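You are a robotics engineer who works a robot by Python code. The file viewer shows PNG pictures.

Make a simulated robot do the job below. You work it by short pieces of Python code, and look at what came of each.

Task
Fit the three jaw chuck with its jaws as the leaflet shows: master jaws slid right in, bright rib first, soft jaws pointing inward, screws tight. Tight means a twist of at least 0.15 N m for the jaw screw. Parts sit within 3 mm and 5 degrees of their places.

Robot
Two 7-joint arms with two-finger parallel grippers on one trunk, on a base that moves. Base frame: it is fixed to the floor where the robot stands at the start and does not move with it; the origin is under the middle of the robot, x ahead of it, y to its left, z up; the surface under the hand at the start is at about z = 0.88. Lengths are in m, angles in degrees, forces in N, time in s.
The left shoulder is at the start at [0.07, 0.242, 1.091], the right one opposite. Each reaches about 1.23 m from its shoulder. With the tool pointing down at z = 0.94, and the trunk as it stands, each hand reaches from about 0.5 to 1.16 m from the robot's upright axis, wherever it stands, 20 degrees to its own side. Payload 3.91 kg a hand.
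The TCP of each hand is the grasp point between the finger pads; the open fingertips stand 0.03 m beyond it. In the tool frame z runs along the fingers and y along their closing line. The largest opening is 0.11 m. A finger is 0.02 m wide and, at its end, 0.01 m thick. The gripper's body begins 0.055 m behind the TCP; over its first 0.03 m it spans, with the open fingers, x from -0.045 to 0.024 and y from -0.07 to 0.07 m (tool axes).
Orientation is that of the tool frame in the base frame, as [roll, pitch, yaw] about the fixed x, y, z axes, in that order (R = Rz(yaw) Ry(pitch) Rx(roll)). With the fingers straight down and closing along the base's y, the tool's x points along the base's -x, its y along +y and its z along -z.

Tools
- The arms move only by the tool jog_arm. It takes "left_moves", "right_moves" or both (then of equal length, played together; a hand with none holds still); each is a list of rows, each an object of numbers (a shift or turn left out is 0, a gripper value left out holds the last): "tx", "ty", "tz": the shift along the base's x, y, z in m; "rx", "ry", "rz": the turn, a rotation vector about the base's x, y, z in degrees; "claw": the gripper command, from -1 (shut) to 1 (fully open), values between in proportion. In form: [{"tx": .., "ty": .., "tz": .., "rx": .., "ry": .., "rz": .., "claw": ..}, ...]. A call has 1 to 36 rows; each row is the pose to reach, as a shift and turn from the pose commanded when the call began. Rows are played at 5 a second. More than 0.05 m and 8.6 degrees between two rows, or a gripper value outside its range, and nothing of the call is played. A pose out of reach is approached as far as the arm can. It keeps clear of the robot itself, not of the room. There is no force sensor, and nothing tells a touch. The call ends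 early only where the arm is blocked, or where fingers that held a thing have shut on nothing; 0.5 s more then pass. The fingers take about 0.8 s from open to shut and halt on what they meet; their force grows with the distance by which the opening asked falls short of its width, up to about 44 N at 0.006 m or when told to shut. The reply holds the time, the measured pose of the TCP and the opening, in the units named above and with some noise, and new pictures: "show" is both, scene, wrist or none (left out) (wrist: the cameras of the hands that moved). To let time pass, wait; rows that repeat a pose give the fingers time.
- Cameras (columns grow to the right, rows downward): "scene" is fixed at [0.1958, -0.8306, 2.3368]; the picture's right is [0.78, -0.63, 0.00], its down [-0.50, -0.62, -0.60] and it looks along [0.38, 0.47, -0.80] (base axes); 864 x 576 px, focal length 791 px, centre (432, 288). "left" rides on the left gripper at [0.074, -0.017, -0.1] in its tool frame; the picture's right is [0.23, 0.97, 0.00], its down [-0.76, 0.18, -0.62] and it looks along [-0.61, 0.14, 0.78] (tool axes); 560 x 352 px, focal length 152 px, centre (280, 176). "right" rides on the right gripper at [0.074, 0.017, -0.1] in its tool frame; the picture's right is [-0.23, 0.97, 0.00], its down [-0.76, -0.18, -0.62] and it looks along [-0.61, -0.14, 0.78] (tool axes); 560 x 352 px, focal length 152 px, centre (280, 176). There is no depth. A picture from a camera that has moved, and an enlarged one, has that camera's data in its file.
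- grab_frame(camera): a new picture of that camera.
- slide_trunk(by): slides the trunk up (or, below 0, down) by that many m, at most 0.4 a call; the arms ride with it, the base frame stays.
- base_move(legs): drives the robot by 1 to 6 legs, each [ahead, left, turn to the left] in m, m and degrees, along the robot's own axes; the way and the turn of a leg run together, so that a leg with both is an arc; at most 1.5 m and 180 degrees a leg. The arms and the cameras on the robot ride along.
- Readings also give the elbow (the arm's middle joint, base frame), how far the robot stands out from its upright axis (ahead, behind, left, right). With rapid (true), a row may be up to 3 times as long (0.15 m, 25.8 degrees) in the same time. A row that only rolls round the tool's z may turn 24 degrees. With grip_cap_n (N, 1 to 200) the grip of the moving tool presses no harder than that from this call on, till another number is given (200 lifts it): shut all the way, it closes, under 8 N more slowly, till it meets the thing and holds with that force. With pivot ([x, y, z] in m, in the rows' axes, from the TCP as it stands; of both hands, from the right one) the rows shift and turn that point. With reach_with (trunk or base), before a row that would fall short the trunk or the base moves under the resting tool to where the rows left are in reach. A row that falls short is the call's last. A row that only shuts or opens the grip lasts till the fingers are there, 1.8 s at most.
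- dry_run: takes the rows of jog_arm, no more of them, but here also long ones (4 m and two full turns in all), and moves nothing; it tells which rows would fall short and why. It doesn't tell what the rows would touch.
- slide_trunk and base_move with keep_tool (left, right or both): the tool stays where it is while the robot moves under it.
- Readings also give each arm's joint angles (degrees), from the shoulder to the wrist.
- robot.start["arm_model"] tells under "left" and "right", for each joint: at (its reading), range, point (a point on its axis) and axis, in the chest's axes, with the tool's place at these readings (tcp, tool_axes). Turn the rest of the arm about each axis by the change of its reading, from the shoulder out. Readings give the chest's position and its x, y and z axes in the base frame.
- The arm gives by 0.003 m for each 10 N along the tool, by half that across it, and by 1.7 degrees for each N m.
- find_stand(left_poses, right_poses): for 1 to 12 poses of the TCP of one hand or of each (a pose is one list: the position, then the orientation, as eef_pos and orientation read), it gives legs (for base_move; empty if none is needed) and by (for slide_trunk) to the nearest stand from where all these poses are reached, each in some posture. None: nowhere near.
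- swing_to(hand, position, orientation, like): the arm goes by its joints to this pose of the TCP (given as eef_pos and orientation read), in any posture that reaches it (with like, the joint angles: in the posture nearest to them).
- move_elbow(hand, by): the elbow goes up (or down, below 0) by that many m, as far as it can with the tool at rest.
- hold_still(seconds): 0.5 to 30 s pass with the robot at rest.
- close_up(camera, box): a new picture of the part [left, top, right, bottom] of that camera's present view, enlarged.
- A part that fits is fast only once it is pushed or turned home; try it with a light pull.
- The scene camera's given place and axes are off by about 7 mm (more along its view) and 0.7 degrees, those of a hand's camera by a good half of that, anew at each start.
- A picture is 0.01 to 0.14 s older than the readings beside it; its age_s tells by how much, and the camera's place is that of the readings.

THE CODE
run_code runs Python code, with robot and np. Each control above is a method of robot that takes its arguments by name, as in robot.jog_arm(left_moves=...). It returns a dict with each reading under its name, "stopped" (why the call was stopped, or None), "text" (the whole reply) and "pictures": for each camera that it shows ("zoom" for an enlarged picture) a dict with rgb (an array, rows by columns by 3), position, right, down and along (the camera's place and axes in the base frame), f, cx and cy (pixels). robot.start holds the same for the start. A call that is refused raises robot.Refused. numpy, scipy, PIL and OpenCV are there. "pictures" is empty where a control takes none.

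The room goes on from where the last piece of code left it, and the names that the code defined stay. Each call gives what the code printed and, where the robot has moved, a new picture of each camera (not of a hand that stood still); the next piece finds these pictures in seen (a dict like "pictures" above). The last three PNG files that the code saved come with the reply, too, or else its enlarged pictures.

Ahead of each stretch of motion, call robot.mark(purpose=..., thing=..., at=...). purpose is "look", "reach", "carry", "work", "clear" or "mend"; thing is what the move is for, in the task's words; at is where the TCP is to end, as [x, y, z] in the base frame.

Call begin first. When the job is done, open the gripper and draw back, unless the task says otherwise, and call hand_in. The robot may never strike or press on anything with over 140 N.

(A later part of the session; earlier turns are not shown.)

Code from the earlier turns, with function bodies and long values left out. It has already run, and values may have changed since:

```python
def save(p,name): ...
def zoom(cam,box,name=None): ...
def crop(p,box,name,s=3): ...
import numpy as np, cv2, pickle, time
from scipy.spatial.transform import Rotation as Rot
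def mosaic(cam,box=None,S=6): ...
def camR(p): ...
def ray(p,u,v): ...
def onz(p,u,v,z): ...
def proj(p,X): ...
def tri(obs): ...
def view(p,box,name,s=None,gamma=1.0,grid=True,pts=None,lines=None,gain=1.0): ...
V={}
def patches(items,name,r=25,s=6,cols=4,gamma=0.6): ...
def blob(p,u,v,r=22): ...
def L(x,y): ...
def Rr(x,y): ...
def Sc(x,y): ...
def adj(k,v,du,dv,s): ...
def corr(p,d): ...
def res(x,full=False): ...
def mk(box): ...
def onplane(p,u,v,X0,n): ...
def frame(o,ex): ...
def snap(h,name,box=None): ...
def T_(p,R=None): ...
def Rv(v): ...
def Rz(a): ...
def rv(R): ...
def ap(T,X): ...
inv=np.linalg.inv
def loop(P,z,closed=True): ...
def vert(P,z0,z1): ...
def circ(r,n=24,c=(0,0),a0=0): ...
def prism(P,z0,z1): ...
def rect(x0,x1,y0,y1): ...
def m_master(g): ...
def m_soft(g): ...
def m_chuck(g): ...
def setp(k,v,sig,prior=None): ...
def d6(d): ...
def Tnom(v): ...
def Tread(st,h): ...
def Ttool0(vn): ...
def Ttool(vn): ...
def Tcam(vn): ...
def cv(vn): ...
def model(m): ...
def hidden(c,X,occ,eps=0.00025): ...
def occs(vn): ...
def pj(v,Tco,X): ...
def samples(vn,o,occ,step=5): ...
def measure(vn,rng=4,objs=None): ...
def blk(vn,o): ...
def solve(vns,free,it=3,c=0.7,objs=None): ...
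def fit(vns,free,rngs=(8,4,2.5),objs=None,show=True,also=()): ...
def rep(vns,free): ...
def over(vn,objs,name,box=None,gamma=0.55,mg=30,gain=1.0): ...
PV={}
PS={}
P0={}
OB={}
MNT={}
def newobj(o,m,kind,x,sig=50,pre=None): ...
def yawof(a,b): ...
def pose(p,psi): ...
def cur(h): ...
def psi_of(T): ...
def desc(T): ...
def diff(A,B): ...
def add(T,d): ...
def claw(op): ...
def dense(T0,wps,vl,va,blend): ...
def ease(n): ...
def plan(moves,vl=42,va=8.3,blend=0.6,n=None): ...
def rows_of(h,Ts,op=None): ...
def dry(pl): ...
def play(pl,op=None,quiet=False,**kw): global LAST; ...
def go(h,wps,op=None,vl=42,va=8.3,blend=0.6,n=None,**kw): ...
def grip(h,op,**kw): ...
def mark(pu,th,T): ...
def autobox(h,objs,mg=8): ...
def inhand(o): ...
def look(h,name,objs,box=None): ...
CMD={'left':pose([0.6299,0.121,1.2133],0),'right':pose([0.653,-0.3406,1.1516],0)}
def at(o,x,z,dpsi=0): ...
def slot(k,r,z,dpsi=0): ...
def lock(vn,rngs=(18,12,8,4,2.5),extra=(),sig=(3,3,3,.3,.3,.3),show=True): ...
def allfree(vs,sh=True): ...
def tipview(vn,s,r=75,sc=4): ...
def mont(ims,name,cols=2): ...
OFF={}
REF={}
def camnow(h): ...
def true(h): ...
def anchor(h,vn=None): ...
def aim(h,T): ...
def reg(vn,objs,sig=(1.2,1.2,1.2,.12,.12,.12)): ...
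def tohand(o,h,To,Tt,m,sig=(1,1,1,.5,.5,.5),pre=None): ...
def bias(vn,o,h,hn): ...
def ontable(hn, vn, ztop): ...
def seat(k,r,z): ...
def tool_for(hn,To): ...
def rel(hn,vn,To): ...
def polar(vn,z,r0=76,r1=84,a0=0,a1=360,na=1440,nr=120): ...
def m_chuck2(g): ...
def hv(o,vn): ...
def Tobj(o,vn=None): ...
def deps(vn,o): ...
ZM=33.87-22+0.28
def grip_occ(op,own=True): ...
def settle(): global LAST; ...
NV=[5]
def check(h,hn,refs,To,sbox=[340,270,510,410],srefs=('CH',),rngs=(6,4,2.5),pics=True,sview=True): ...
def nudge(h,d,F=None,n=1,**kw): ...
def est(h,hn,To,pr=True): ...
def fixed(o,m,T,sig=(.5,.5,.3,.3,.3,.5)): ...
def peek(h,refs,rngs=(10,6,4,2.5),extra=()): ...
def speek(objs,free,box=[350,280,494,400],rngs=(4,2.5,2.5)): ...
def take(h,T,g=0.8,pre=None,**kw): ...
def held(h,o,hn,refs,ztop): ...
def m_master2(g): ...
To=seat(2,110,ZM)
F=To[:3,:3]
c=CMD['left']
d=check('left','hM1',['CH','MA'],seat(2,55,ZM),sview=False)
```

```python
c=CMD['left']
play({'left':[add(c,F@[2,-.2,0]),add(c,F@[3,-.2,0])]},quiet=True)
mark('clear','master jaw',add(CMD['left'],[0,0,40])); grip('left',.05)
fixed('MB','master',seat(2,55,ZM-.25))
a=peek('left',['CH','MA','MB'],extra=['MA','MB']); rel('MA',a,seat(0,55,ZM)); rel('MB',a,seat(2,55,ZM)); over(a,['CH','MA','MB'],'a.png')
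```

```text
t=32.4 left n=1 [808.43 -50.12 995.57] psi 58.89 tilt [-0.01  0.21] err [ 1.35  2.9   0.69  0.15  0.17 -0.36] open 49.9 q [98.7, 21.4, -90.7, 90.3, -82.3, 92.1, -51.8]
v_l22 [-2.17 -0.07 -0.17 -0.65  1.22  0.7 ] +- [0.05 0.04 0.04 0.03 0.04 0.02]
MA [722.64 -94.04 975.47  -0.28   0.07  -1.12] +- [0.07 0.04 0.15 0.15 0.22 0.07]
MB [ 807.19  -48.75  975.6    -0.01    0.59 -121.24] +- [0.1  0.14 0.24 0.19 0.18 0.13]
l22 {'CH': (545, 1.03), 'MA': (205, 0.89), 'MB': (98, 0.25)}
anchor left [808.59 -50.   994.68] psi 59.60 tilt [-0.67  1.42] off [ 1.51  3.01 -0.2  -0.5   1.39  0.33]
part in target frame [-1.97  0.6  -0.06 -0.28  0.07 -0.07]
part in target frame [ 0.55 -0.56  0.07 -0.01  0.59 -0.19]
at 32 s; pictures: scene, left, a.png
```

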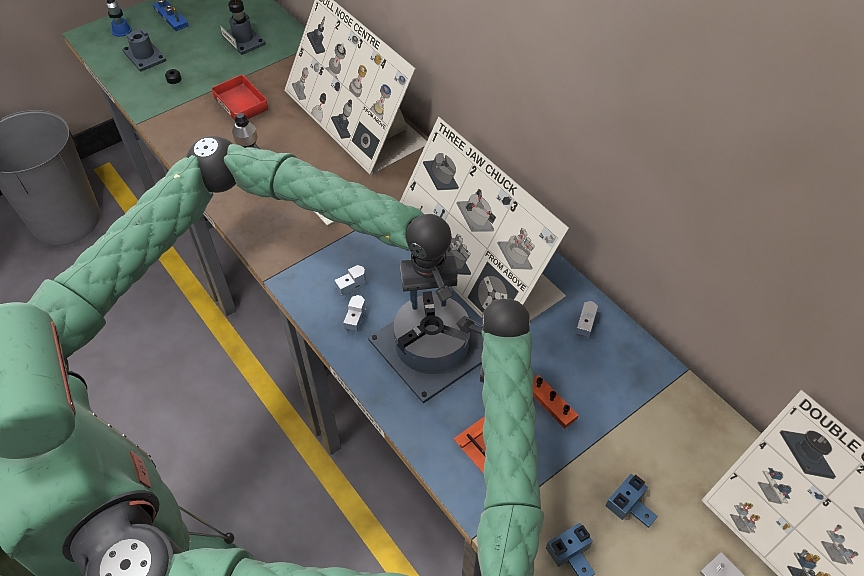

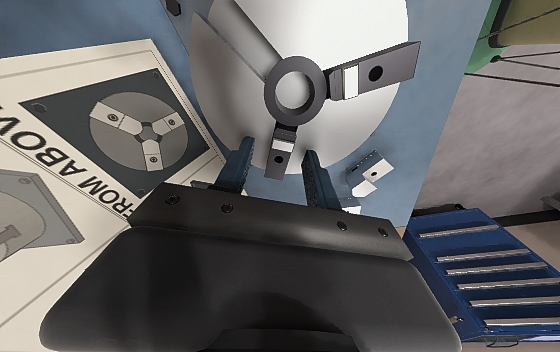

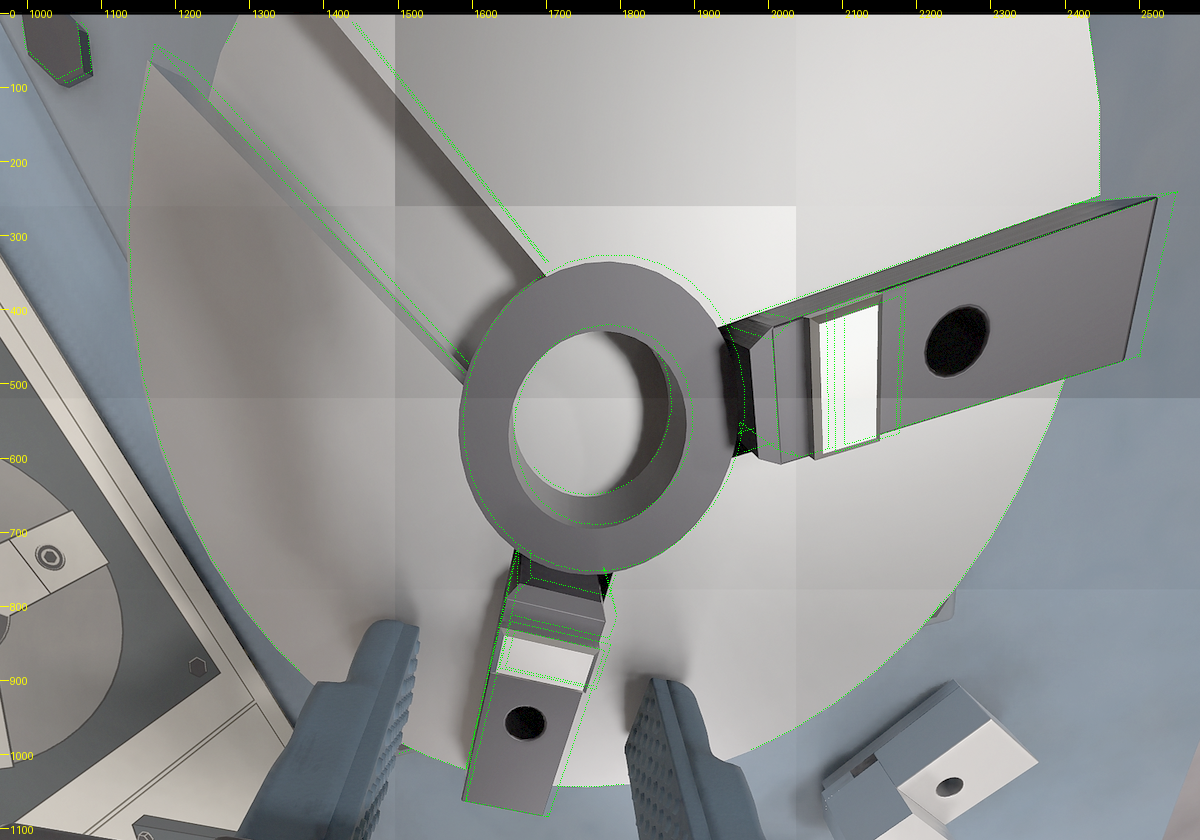

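```python
def coarse(vn,objs,span=(4.5,4.5,3),st=.5):
    # shift of the objects (mm, base axes) that best lays their edges on the picture's edges
    v=V[vn]; occ=occs(vn); X=[];N=[]
    for o in objs:
        s=samples(vn,o,occ)
        if s is None or len(s[0])==0: continue
        E=model(OB[o][0])[0]; I,t,u,d=s; X.append(ap(Tobj(o,vn),E[I,0]+(E[I,1]-E[I,0])*t[:,None])); N.append(np.stack([-d[:,1],d[:,0]],1))
    X=np.concatenate(X);N=np.concatenate(N)
    if len(X)>500: k=np.random.RandomState(0).choice(len(X),500,replace=False); X=X[k];N=N[k]
    g=cv2.GaussianBlur(np.log(v['rgb'].astype(np.float32).mean(2)+20),(0,0),1.5); gx=cv2.Sobel(g,cv2.CV_32F,1,0)/8; gy=cv2.Sobel(g,cv2.CV_32F,0,1)/8
    m=cv2.erode((v['rgb'].sum(2)>0).astype(np.uint8),np.ones((1,1),np.uint8))
    G=np.stack(np.meshgrid(*[np.arange(-a,a+.01,st) for a in span],indexing='ij'),-1).reshape(-1,3)
    U=(pj(v,inv(Tcam(vn)),X[None]+G[:,None]/1000)-.5).astype(np.float32)
    ax=cv2.remap(gx,U[...,0],U[...,1],cv2.INTER_LINEAR); ay=cv2.remap(gy,U[...,0],U[...,1],cv2.INTER_LINEAR)
    a=np.abs(ax*N[:,0]+ay*N[:,1]); b=np.abs(ax*N[:,1]-ay*N[:,0]); e=np.maximum(a-b,0)
    sc=(e/(e+.04)).mean(1); return G[sc.argmax()],sc.max()
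def locate(vn,refs):
    k='v_'+vn; PV[k]=np.r_[(add(CMD[V[vn]['cam']],OFF[V[vn]['cam']])[:3,3]-Ttool0(vn)[:3,3]).clip(-.004,.004)*400,0,0,0]; PS[k]=np.array([3,3,3,.07,.07,.07])
    d,sc=coarse(vn,refs); PV[k][:3]-=d; fit([vn],[k],(5,3,2.5),objs=refs,show=False)
def peek(h,refs,extra=(),show=True):
    NV[0]+=1; a=h[0]+str(NV[0]); look(h,a,refs); locate(a,[o for o in refs if o not in extra]); fit([a],['v_'+a]+list(extra),(6,4,2.5,2.5) if extra else (2.5,),show=show); anchor(h,a); return a
def check(h,hn,refs,To,sbox=[340,270,510,410],srefs=('CH',),pics=True,sview=True,show=True,extra=[]):
    NV[0]+=1; a=h[0]+str(NV[0]); s='s'+str(NV[0])
    look(h,a,[hn]+refs); locate(a,refs); vv=[a]
    if sview:
        look('scene',s,list(srefs)+[hn],sbox); V[s]['link']={h:a}; vv.append(s)
    fit(vv,['v_'+a,hn]+extra,(4,2.5,2.5),show=show); anchor(h,a); d=rel(hn,a,To)
    if pics:
        over(a,[hn]+refs,'a.png')
        if sview:
            u=proj(cv(s),Tobj(hn,a)[:3,3]); over(s,V[s]['objs'],'b.png',box=np.r_[u-[160,110],u+[160,130]])
    return d
fixed('MB','master',seat(2,55,ZM-.25)); fixed('MA','master',seat(0,55,ZM-.25))
locate('l22',['CH']); fit(['l22'],['v_l22','MA','MB'],(6,4,2.5,2.5)); anchor('left','l22')
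rel('MA','l22',seat(0,55,ZM)); rel('MB','l22',seat(2,55,ZM)); over('l22',['CH','MA','MB'],'a.png')
```

```text
v_l22 [-3.71 -1.1   0.78  0.01 -0.12  0.09] +- [0.02 0.02 0.02 0.02 0.01 0.01]
MA [724.74 -94.37 975.51  -0.08   0.    -1.03] +- [0.04 0.02 0.08 0.1  0.08 0.04]
MB [ 808.24  -48.96  975.38    0.01    0.08 -121.15] +- [0.04 0.09 0.15 0.17 0.12 0.07]
l22 {'CH': (886, 0.13), 'MA': (369, 0.27), 'MB': (197, 0.09)}
anchor left [807.05 -51.03 995.63] psi 58.98 tilt [0.   0.09] off [-0.03  1.98  0.75  0.16  0.06 -0.27]
part in target frame [ 0.14  0.31 -0.02 -0.08  0.    0.02]
part in target frame [ 0.19  0.45 -0.15  0.01  0.08 -0.1 ]
at 32 s; pictures: a.png
```

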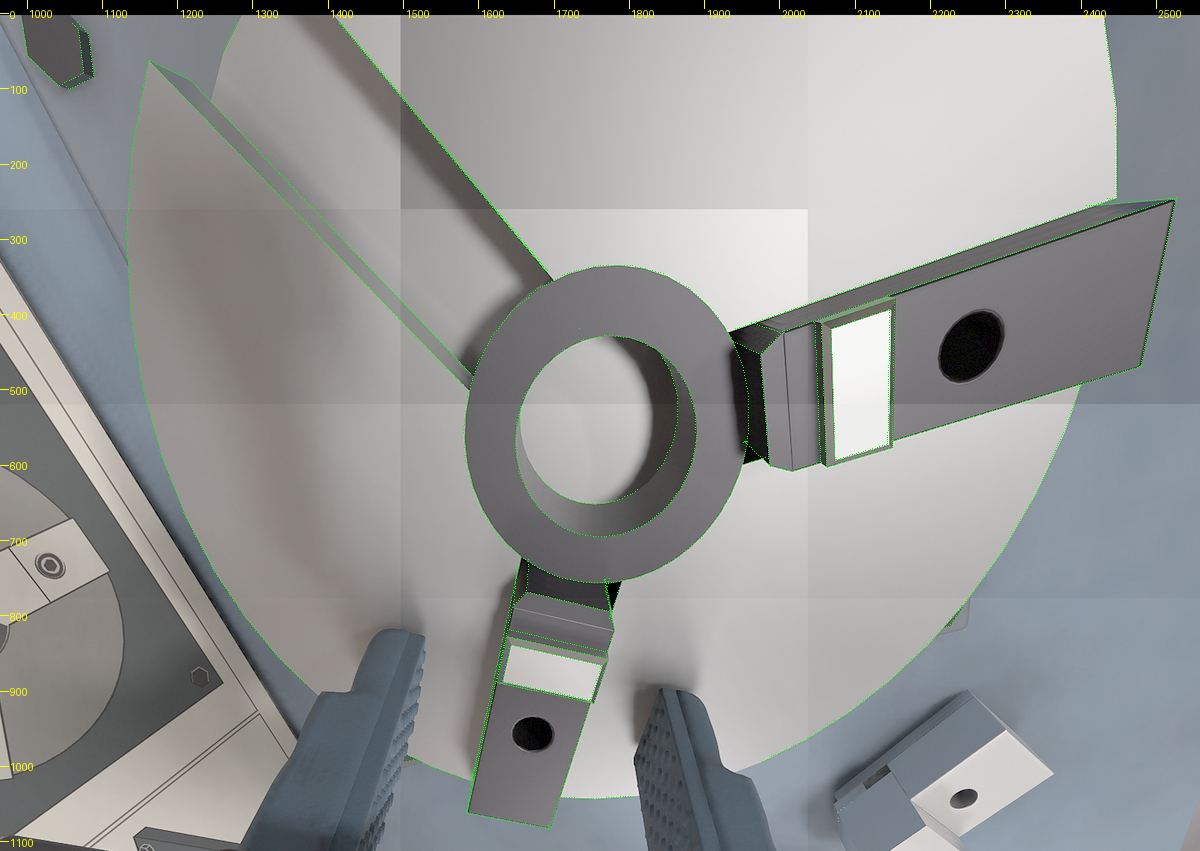

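```python
a=peek('right',['M3','CH','S3'])
Tr=at('M3',2.5,21); Tl=at('S1',8,16,180); OFF['left']=np.array([-1.2,1.5,.8,0,0,-.1])
mark('reach','master jaw',Tr)
c=CMD['left']
pl=plan({'left':[add(c,[0,0,40]),aim('left',add(Tl,[3,-8,75,0,0,-4])),aim('left',add(Tl,[0,0,45])),aim('left',Tl)]})
n=len(pl['left']); pr=plan({'right':[aim('right',Tr)]},n=5)['right']; pl['right']=[CMD['right']]*(n-5)+pr
play(pl,{'left':.055})
a=peek('right',['M3','CH','S3']); print(diff(true('right'),Tr)); over(a,['M3'],'a.png',mg=100)
a=peek('left',['S1','S2','CH']); print(diff(true('left'),Tl)); over(a,['S1','S2','CH'],'b.png')
```

```text
v_r23 [ 0.58  0.58  1.91 -0.02 -0.02  0.05] +- [0.03 0.08 0.08 0.05 0.01 0.01]
r23 {'M3': (157, 0.25), 'CH': (69, 0.07), 'S3': (141, 0.15)}
anchor right [ 801.09 -280.    972.86] psi -60.72 tilt [0.27 0.01] off [-3.22 -0.49  1.34  0.27  0.01  0.05]
t=37.1 left n=18 [739.21 153.31 921.16] psi 173.00 tilt [ 0.18 -0.01] err [-1.65  3.68 -0.04  0.18 -0.01 -0.3 ] open 55.0 q [100.5, 43.3, -100.1, 109.0, -84.2, 84.7, 58.1]
t=37.1 right n=18 [ 805.52 -280.32  933.9 ] psi -60.63 tilt [-0.11 -0.35] err [-2.74  0.34  1.02  0.16 -0.34  0.26] open 44.7 q [91.4, 50.2, -87.4, 100.0, -89.1, 93.2, -69.5]
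v_r24 [ 1.07  1.51  0.71  0.05  0.06 -0.13] +- [0.02 0.04 0.05 0.03 0.01 0.01]
r24 {'M3': (273, 0.31), 'CH': (99, 0.09), 'S3': (110, 0.16)}
anchor right [ 806.71 -280.12  933.91] psi -60.76 tilt [-0.06 -0.29] off [-1.56  0.54  1.03  0.21 -0.28  0.14]
[ 1.659   1.0278 -0.3072 -0.0598 -0.2871  0.0895]
v_l25 [ 1.   -4.35  0.99 -0.13  0.06  0.06] +- [0.03 0.02 0.05 0.02 0.02 0.01]
l25 {'S1': (244, 0.22), 'S2': (105, 0.16), 'CH': (105, 0.15)}
anchor left [739.73 150.87 921.6 ] psi 173.06 tilt [0.05 0.04] off [-1.14  1.24  0.4   0.05  0.04 -0.24]
[ 0.0617 -0.257  -0.3983  0.0468  0.0419 -0.1393]
at 37 s; pictures: scene, right, left, a.png, b.png
```

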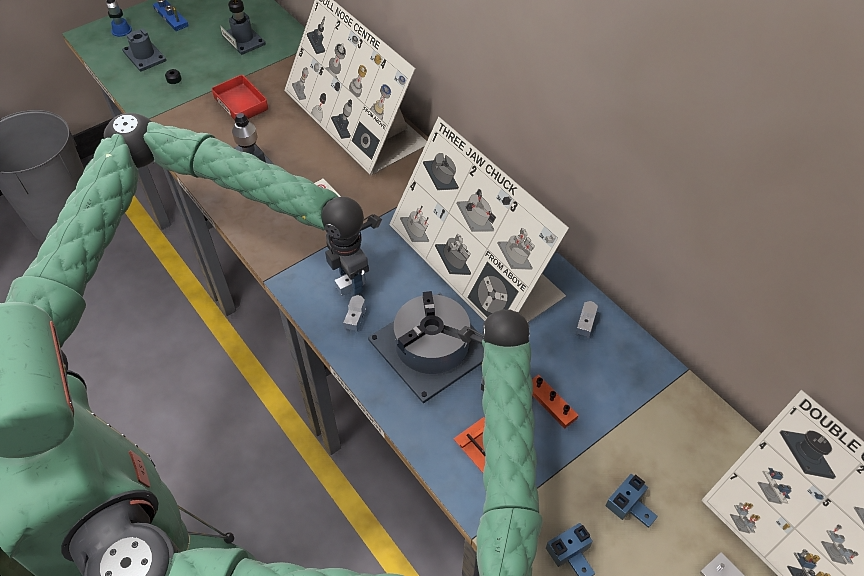

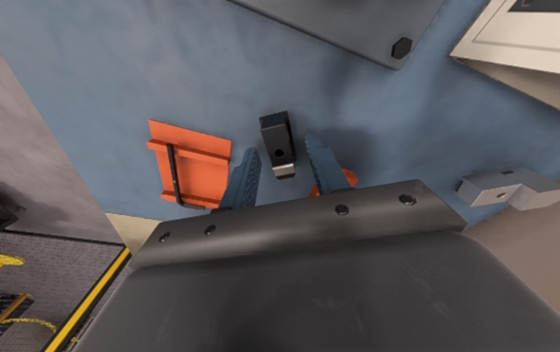

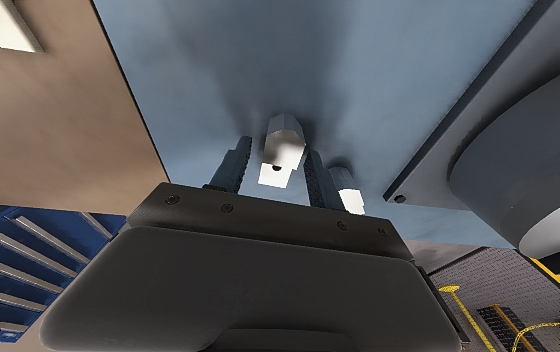

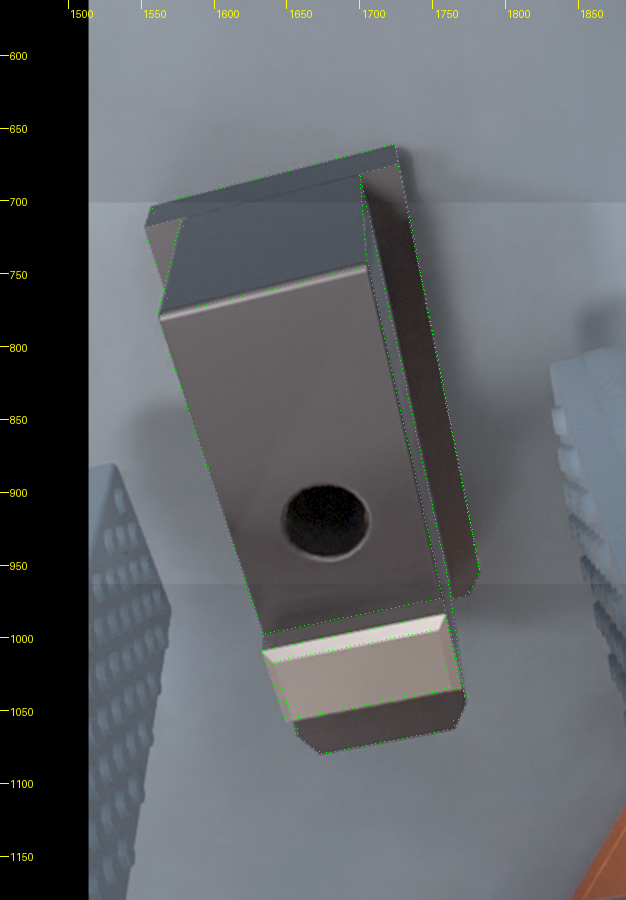

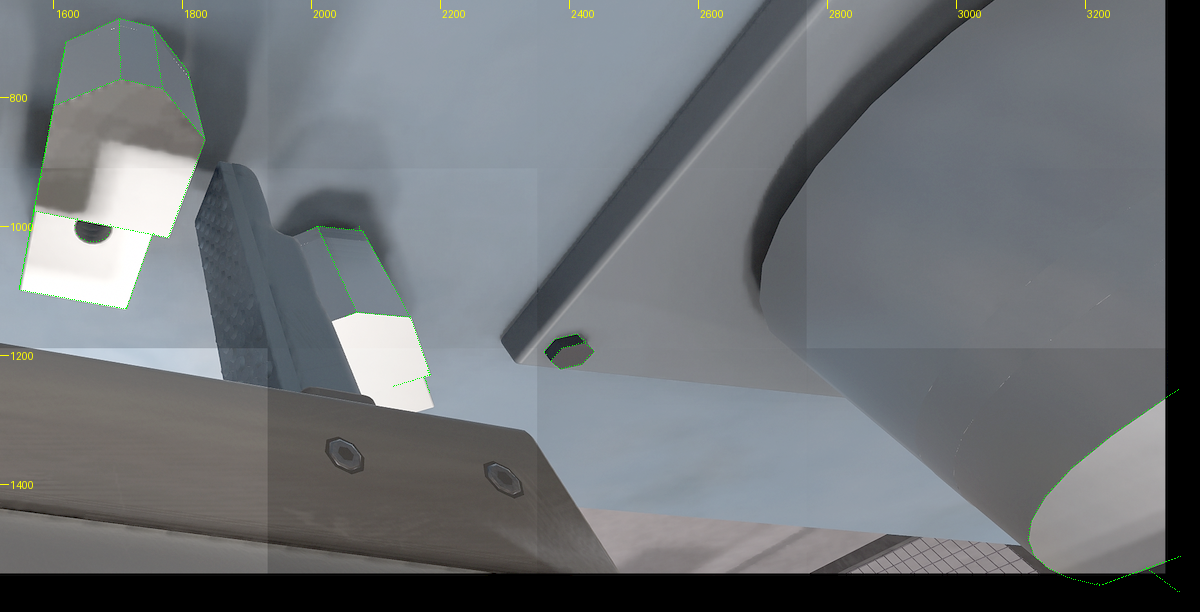

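```python
snap('right','r24',[130,0,560,230]); x=PV['v_r24'].copy(); reg('r24',['M3','CH','S3']); PV['v_r24']=x; measure('r24',2.5)
view(V['r24'],[860,690,1420,1280],'c.png',gamma=.55)
# better nominal mounts from all readings so far
for h in('left','right'):
    ks=[k for k in V if V[k]['cam']==h and 'v_'+k in PV]
    Ts=[inv(Tread(V[k]['state'],h))@Tnom(V[k]) for k in ks]
    M=T_(np.mean([T[:3,3] for T in Ts],0),Rot.from_matrix([T[:3,:3] for T in Ts]).mean().as_matrix())
    print(h,M[:3,3]*1000,np.std([T[:3,3] for T in Ts],0)*1000,diff(M,MNT[h]))
    M[:3,3]=[.074,-.017 if h=='left' else .017,-.1005]
    old={k:Ttool(k) for k in ks}; D=inv(M)@MNT[h]@d6(PV['c_'+h]); D0=inv(M)@MNT[h]@d6(P0['c_'+h]); MNT[h]=M
    PV['c_'+h]=np.r_[D[:3,3]*1000,rv(D[:3,:3])]; P0['c_'+h]=np.r_[D0[:3,3]*1000,rv(D0[:3,:3])]
    for k in ks: PV['v_'+k]=diff(old[k],Ttool0(k))
    print(np.round([PV['v_'+k] for k in ks[-4:]],2))
e=diff(Tr,true('right')); c=add(CMD['right'],np.r_[e[:2]*.8,0,0,.2,0])
play({'right':[c,c],'left':[CMD['left']]*2},{'right':[.032,0],'left':[.04,0]})
def held(h,o,hn,refs,ztop):
    NV[0]+=1; a=h[0]+str(NV[0]); tohand(hn,h,Tobj(o),add(CMD[h],OFF[h]),OB[o][0])
    look(h,a,[hn]+refs); locate(a,refs); tohand(hn,h,Tobj(o),Ttool(a),OB[o][0]); PV[hn][1]=0;P0[hn][1]=0
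    fit([a],['v_'+a,hn],(8,4,2.5,2.5)); ontable(hn,a,ztop); anchor(h,a); return a
a=held('right','M3','hM3',['CH','S3'],PV['zt'][0]+PV['shM'][0]); over(a,['hM3'],'a.png',mg=60)
a=held('left','S1','hS1',['S2','CH'],PV['zt'][0]+PV['shS'][:2].sum()); over(a,['hS1'],'b.png',mg=60)
```

```text
left [  73.1172  -16.4561 -100.2634] [0.9305 1.2155 0.7492] [-1.4941 -1.3637  0.2847 -0.0278  0.0913  0.2298]
[[ 0.57 -2.82  0.1  -0.02 -0.02 -0.16]
 [ 0.09 -1.81  0.16  0.08 -0.05 -0.33]
 [-1.6  -1.77  0.62 -0.05 -0.05 -0.14]
 [ 0.75 -2.15  0.84 -0.17 -0.03 -0.17]]
right [  74.6903   17.228  -101.0595] [0.8094 0.8763 1.0986] [-0.7876 -0.4385  0.713  -0.0711 -0.02   -0.0065]
[[ 1.82 -1.37 -1.64  0.11 -0.01 -0.04]
 [ 2.2  -1.64 -1.21 -0.   -0.03  0.05]
 [ 0.86 -1.    0.64 -0.   -0.09  0.05]
 [ 1.36 -0.07 -0.55  0.07 -0.01 -0.12]]
t=38.3 right n=2 [ 804.01 -279.97  934.7 ] psi -60.78 tilt [-0.44  0.15] err [-2.92  1.5   1.82 -0.17 -0.04  0.11] open 20.0 q [91.5, 50.2, -87.4, 99.9, -89.1, 93.6, -69.6]
t=38.3 left n=2 [738.16 153.16 922.04] psi 173.23 tilt [0.26 0.16] err [-2.71  3.52  0.84  0.26  0.16 -0.07] open 29.6 q [100.5, 43.3, -100.0, 109.0, -84.1, 84.8, 58.0]
v_r26 [ 2.67 -0.77 -0.91  0.02 -0.06  0.05] +- [0.07 0.08 0.25 0.06 0.04 0.02]
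hM3 [ -2.45  -0.06 -21.11   0.24   1.07  -0.12] +- [0.05 0.03 0.09 0.12 0.07 0.08]
r26 {'hM3': (222, 0.33), 'CH': (99, 0.11), 'S3': (120, 0.2)}
hM3 [ -2.61  -0.06 -21.17   0.28   0.32  -0.07] free fit minus that [ 0.16  0.01  0.06 -0.04  0.75 -0.05]
anchor right [ 805.59 -281.02  934.4 ] psi -60.72 tilt [-0.42  0.09] off [-1.34  0.46  1.51 -0.15 -0.1   0.17]
v_l27 [ 0.75 -2.32  0.8  -0.13 -0.04 -0.15] +- [0.09 0.03 0.09 0.03 0.03 0.03]
hS1 [   7.84   -0.24  -16.05   -0.06   -0.14 -180.12] +- [0.03 0.04 0.07 0.07 0.04 0.06]
l27 {'hS1': (253, 0.23), 'S2': (164, 0.1), 'CH': (104, 0.14)}
hS1 [  7.9   -0.21 -16.19  -0.11  -0.14 179.89] free fit minus that [  -0.06   -0.03    0.14    0.05    0.   -360.01]
anchor left [739.27 150.99 922.18] psi 173.08 tilt [0.13 0.12] off [-1.6   1.36  0.97  0.13  0.12 -0.22]
at 38 s; pictures: scene, right, left, c.png, a.png, b.png
```

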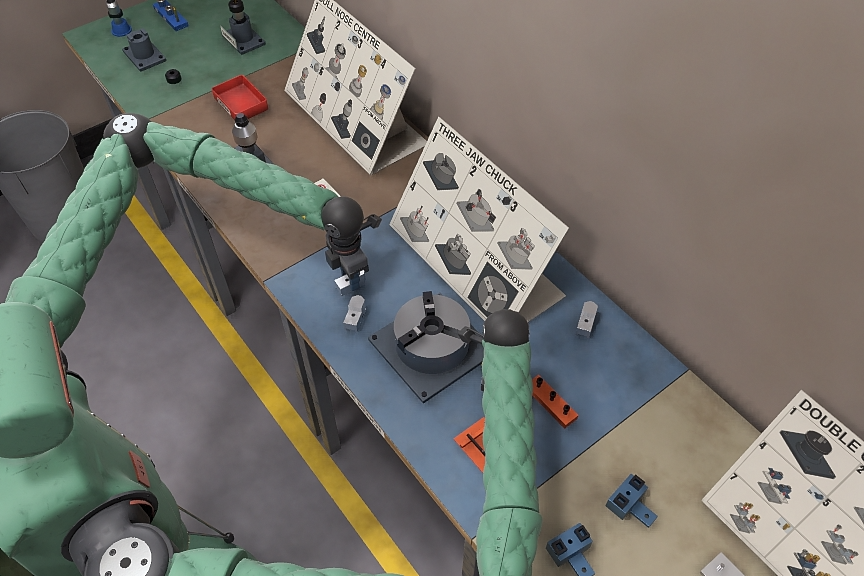

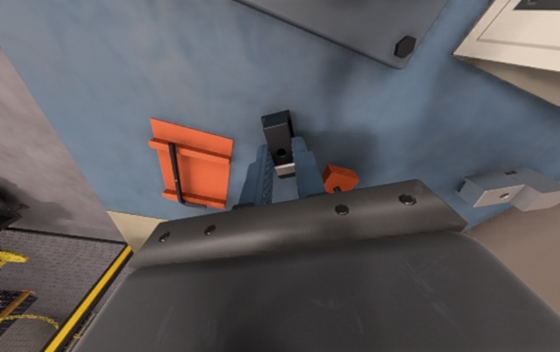

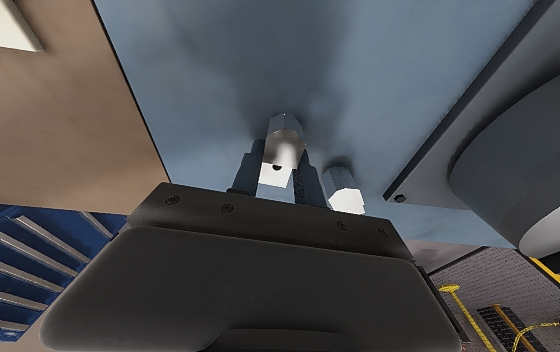

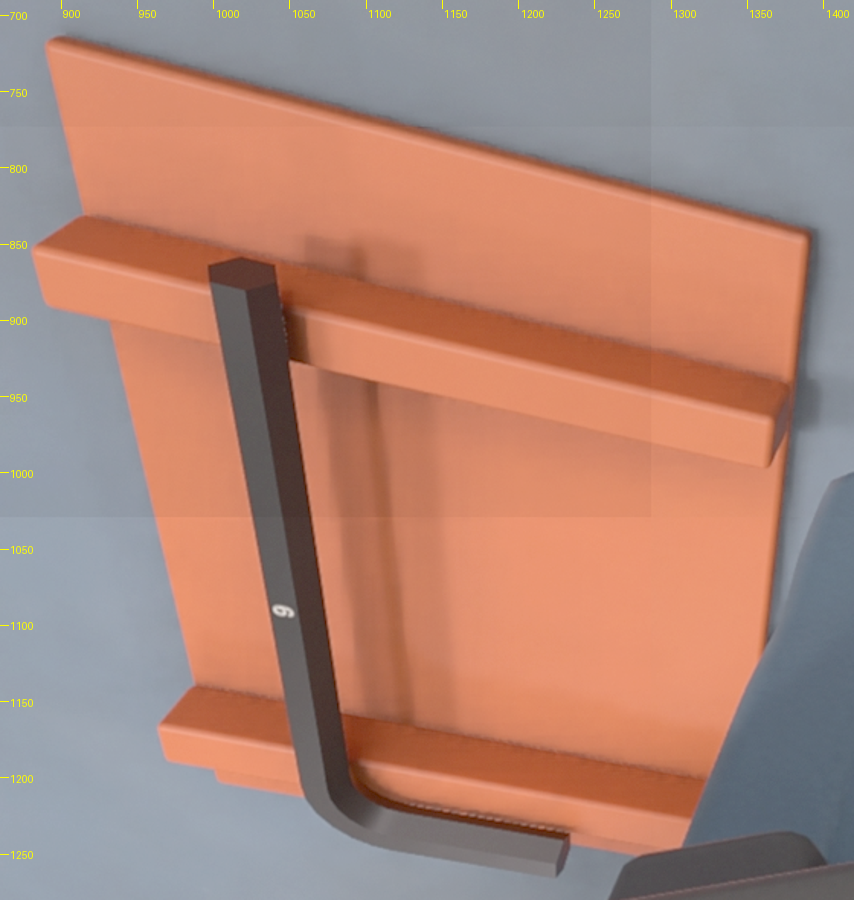

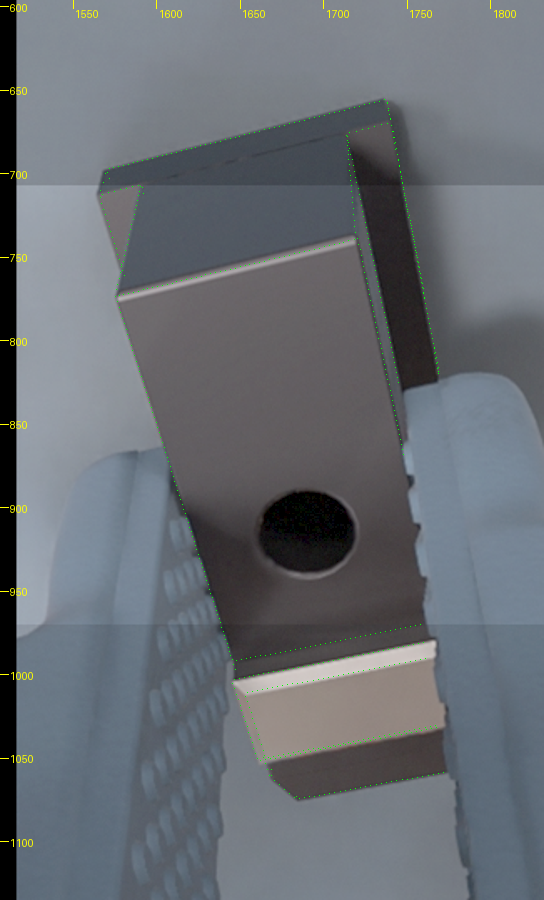

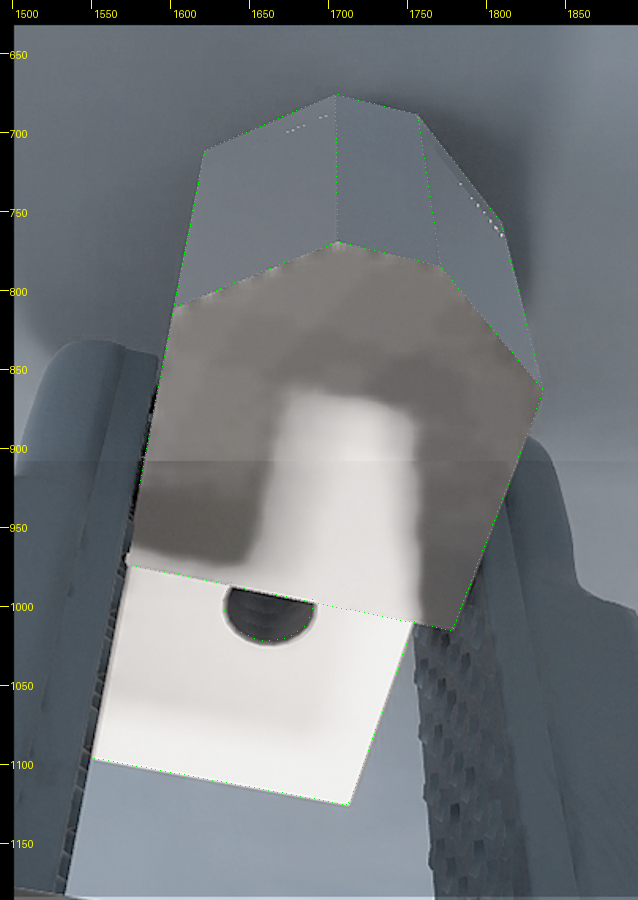

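```python
To=seat(1,110,ZM); T=tool_for('hM3',seat(1,119,ZM)); print(desc(T)); mark('carry','master jaw',T)
c=CMD['right']; T2=aim('right',add(tool_for('hM3',seat(1,135,ZM+.3)),[0,0,0,0,0,8]))
mid=add(c,np.r_[(T2[:3,3]-c[:3,3])[:2]*500,62,0,0,-90])
go('right',[add(c,[0,0,35,0,0,-5]),mid,T2,aim('right',T)])
d=check('right','hM3',['CH','MA','MB'],To,sbox=[410,290,554,386],srefs=['CH'])
```

```text
[ 835.83 -197.71  996.71] psi 119.02 tilt [ 0.42 -0.09]
t=43.5 right n=24 [ 835.11 -196.91  996.65] psi 118.89 tilt [0.56 0.23] err [-2.06  1.26  1.46 -0.01  0.22  0.04] open 20.0 q [97.5, 41.6, -89.3, 94.4, -84.0, 94.4, 114.2]
v_r28 [ 1.41 -0.65  0.33 -0.06 -0.01 -0.03] +- [0.07 0.13 0.16 0.05 0.04 0.03]
hM3 [ -2.63  -0.06 -21.06   0.27   0.49  -0.11] +- [0.04 0.02 0.07 0.08 0.07 0.06]
r28 {'hM3': (226, 0.5), 'CH': (103, 0.15)}
s28 {'CH': (267, 0.09)}
anchor right [ 835.94 -197.07  996.83] psi 118.86 tilt [0.5  0.22] off [-1.23  1.1   1.63 -0.06  0.21  0.01]
part in target frame [-8.42 -0.31  0.21  0.22 -0.06 -0.2 ]
at 43 s; pictures: scene, right, a.png, b.png
```

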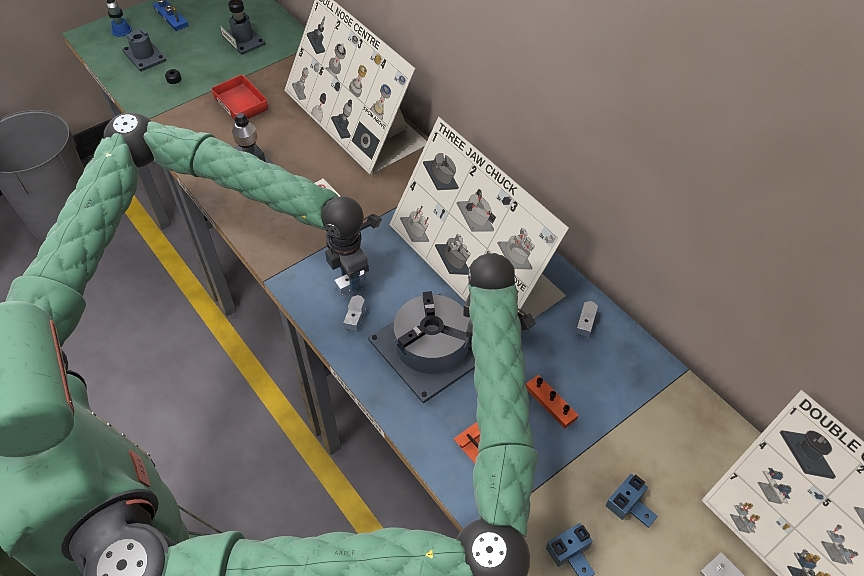

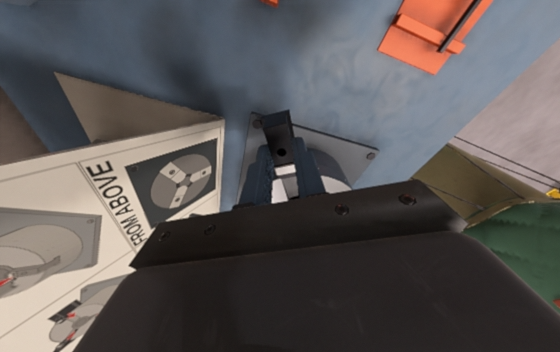

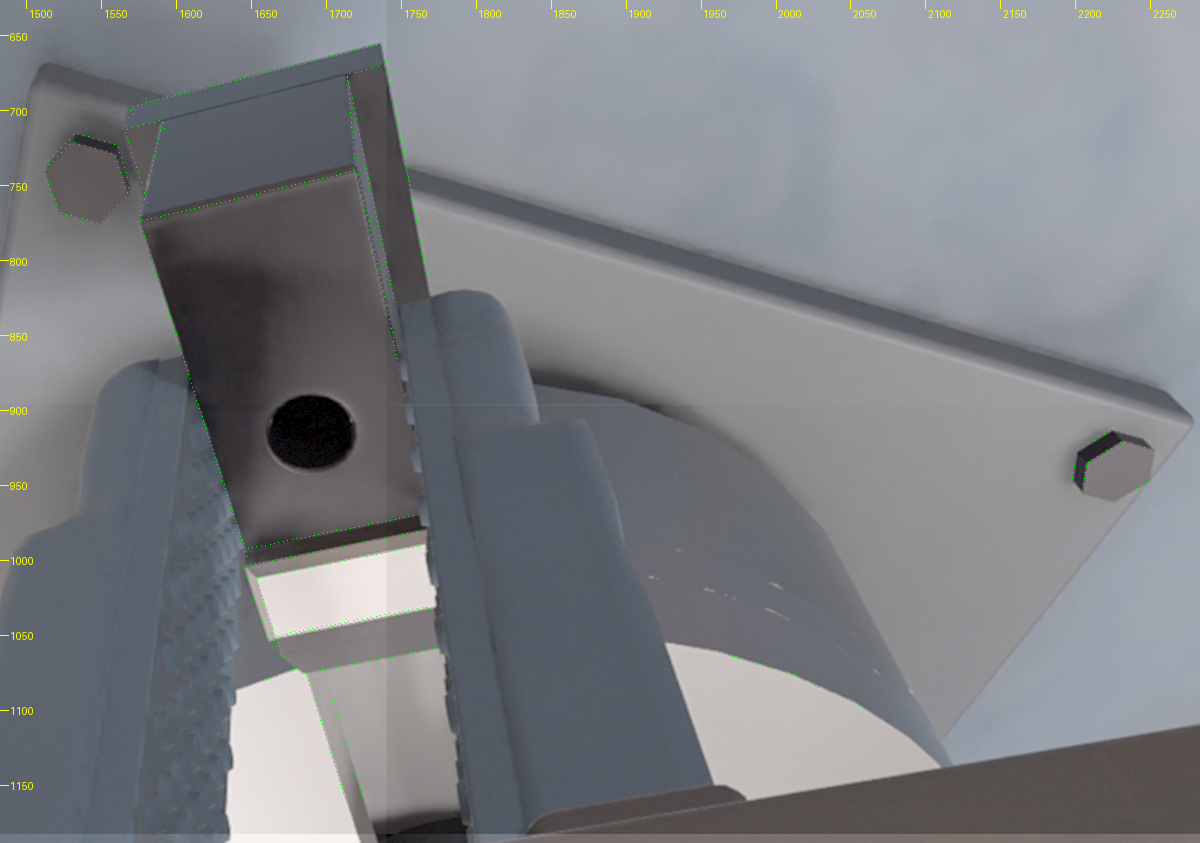

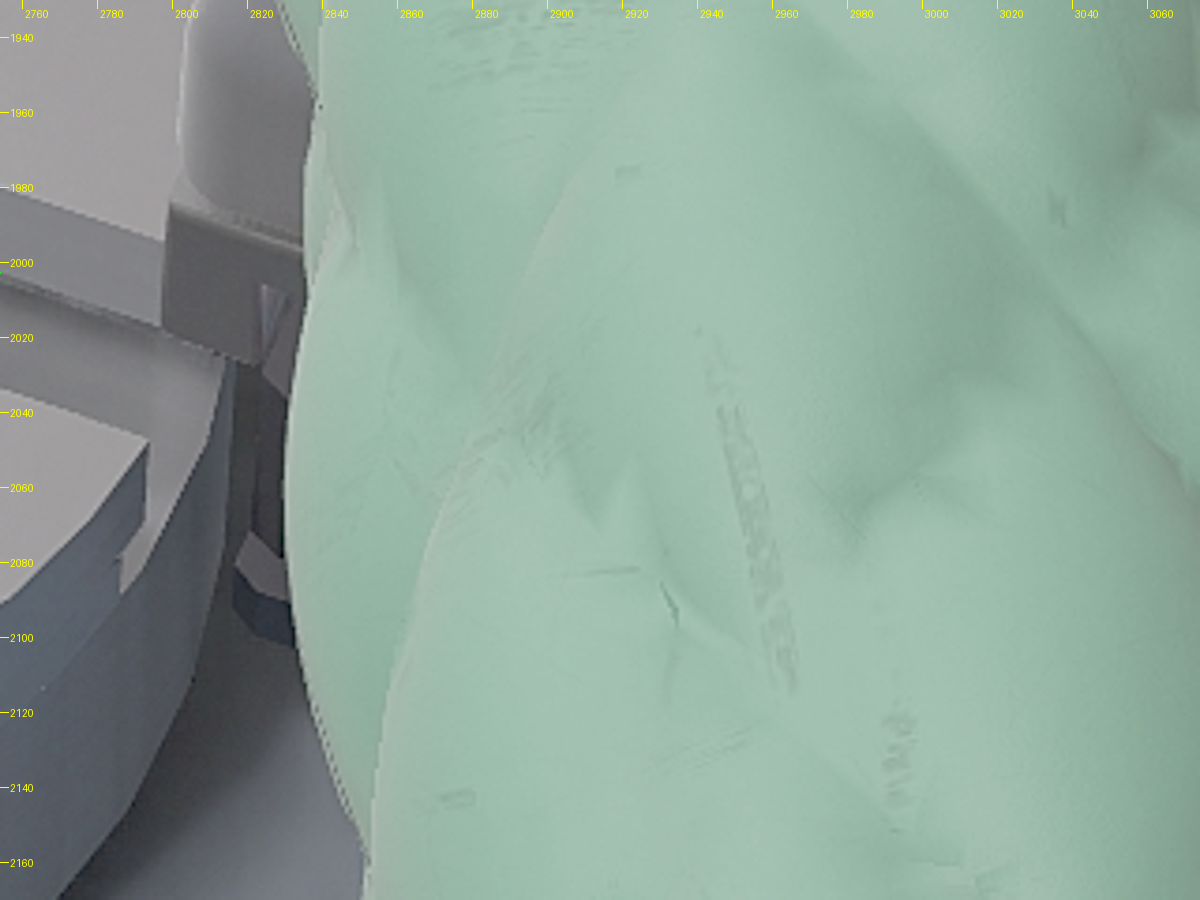

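```python
mark('work','master jaw',tool_for('hM3',seat(1,55,ZM)))
nudge('right',[8.2,.25,-.05,0,0,.1],To,n=3)
d=check('right','hM3',['CH','MA','MB'],To,sbox=[410,290,554,386],pics=False)
a=REF['right']; s='s'+a[1:]
def noarm(s): V[s]['state_']=V[s].pop('state',None) or V[s]['state_']
noarm(s); over(s,['hM3','CH'],'b.png',box=[2750,2000,2860,2110]); over(a,['hM3','CH'],'a.png')
```

```text
t=44.6 right n=3 [ 831.46 -188.98  996.55] psi 118.98 tilt [0.61 0.06] err [-1.52  2.14  1.41  0.05  0.05  0.03] open 20.0 q [97.5, 41.3, -89.7, 95.0, -83.9, 94.0, 115.0]
v_r29 [ 0.89 -0.76 -1.21 -0.08  0.1  -0.07] +- [0.08 0.11 0.16 0.05 0.04 0.03]
hM3 [ -2.63  -0.06 -21.06   0.26   0.49  -0.09] +- [0.04 0.02 0.07 0.08 0.07 0.06]
r29 {'hM3': (222, 0.47), 'CH': (114, 0.18)}
s29 {'CH': (246, 0.1)}
anchor right [ 832.01 -189.72  996.  ] psi 118.91 tilt [0.53 0.16] off [-0.97  1.4   0.86 -0.03  0.14 -0.04]
part in target frame [-0.09 -0.45 -0.61  0.14 -0.06 -0.13]
at 45 s; pictures: scene, right, b.png, a.png
```

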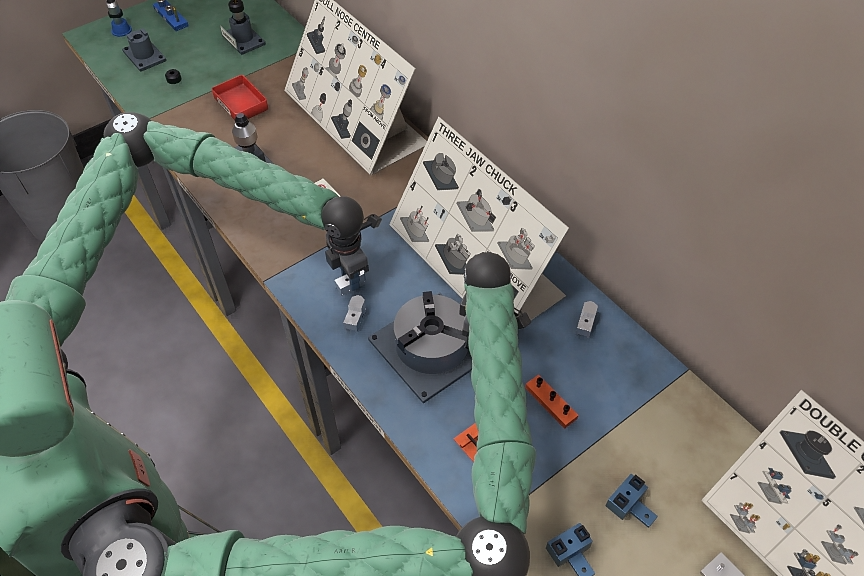

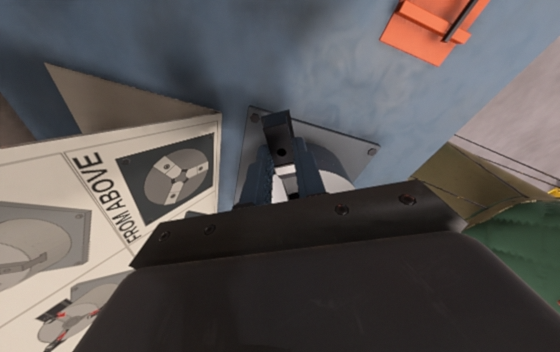

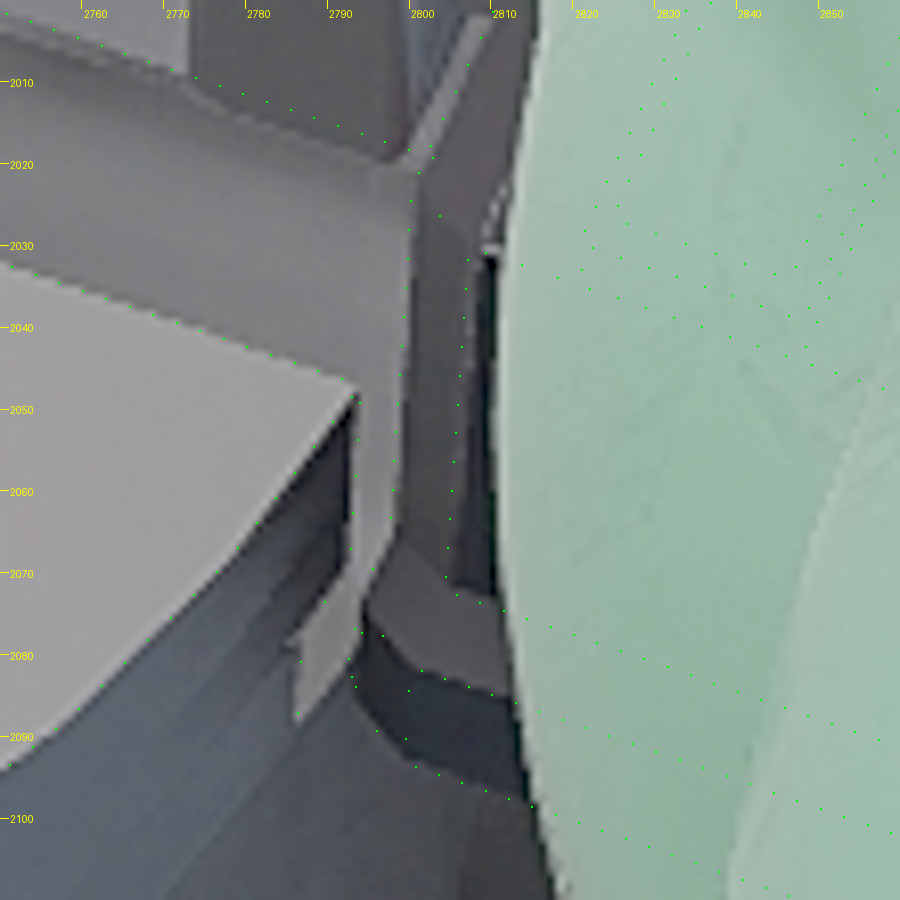

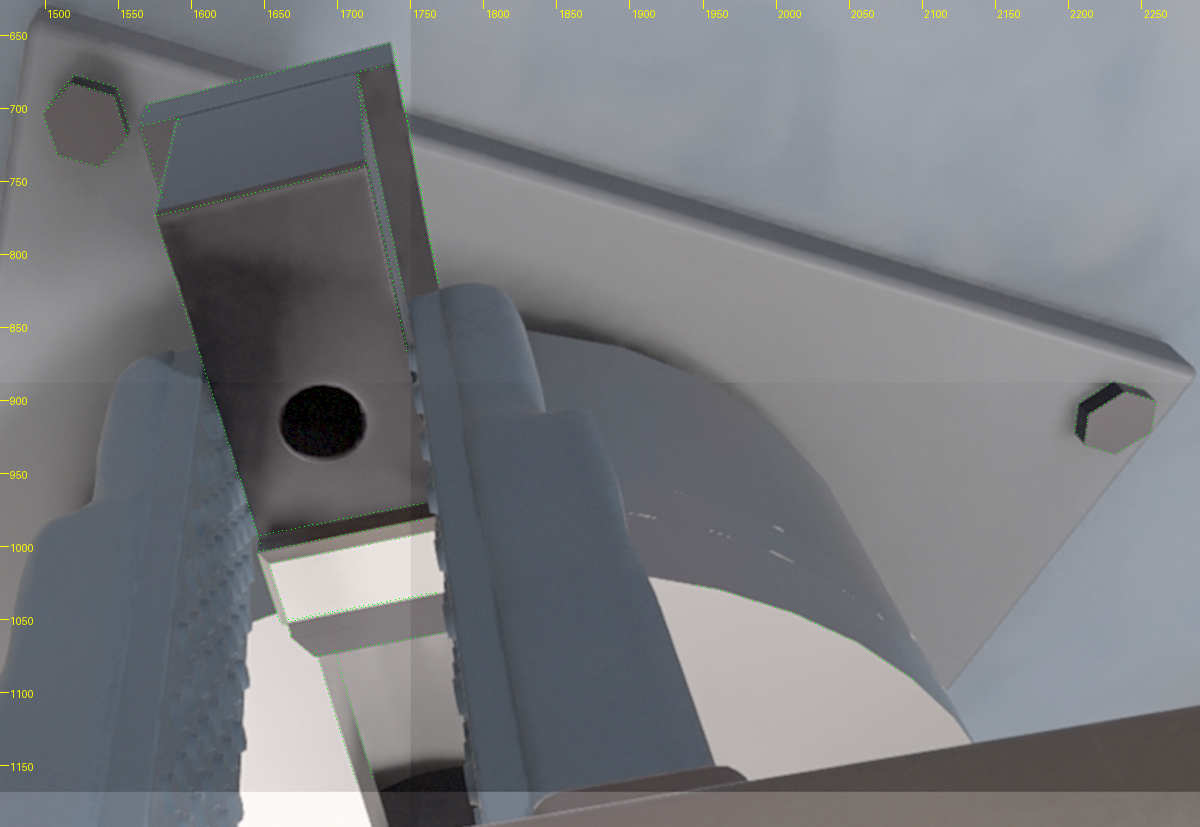

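```python
c=CMD['right']; F=To[:3,:3]
play({'right':[add(c,F@[.4,.3,.25]),add(c,F@[2,.4,.3]),add(c,F@[4.6,.4,.35])]})
d=check('right','hM3',['CH','MA','MB'],To,sbox=[410,290,554,386],pics=False)
a=REF['right']; s='s'+a[1:]; noarm(s); over(s,['hM3','CH'],'b.png',box=[2750,2000,2860,2110])
```

```text
t=46.0 right n=3 [ 828.46 -185.06  996.53] psi 118.85 tilt [0.56 0.15] err [-1.94  2.23  1.04 -0.01  0.14 -0.1 ] open 20.0 q [97.5, 41.2, -89.6, 95.4, -83.9, 94.0, 115.5]
v_r30 [ 1.09 -1.14 -0.68 -0.03  0.03  0.04] +- [0.08 0.1  0.15 0.04 0.04 0.03]
hM3 [ -2.62  -0.04 -21.08   0.25   0.48  -0.11] +- [0.04 0.02 0.07 0.08 0.07 0.06]
r30 {'hM3': (222, 0.44), 'CH': (122, 0.11)}
s30 {'CH': (238, 0.1)}
anchor right [ 829.22 -186.06  996.08] psi 118.89 tilt [0.52 0.18] off [-1.19  1.23  0.59 -0.05  0.17 -0.06]
part in target frame [ 4.47  0.24 -0.55  0.16 -0.06 -0.17]
at 46 s; pictures: scene, right, b.png
```

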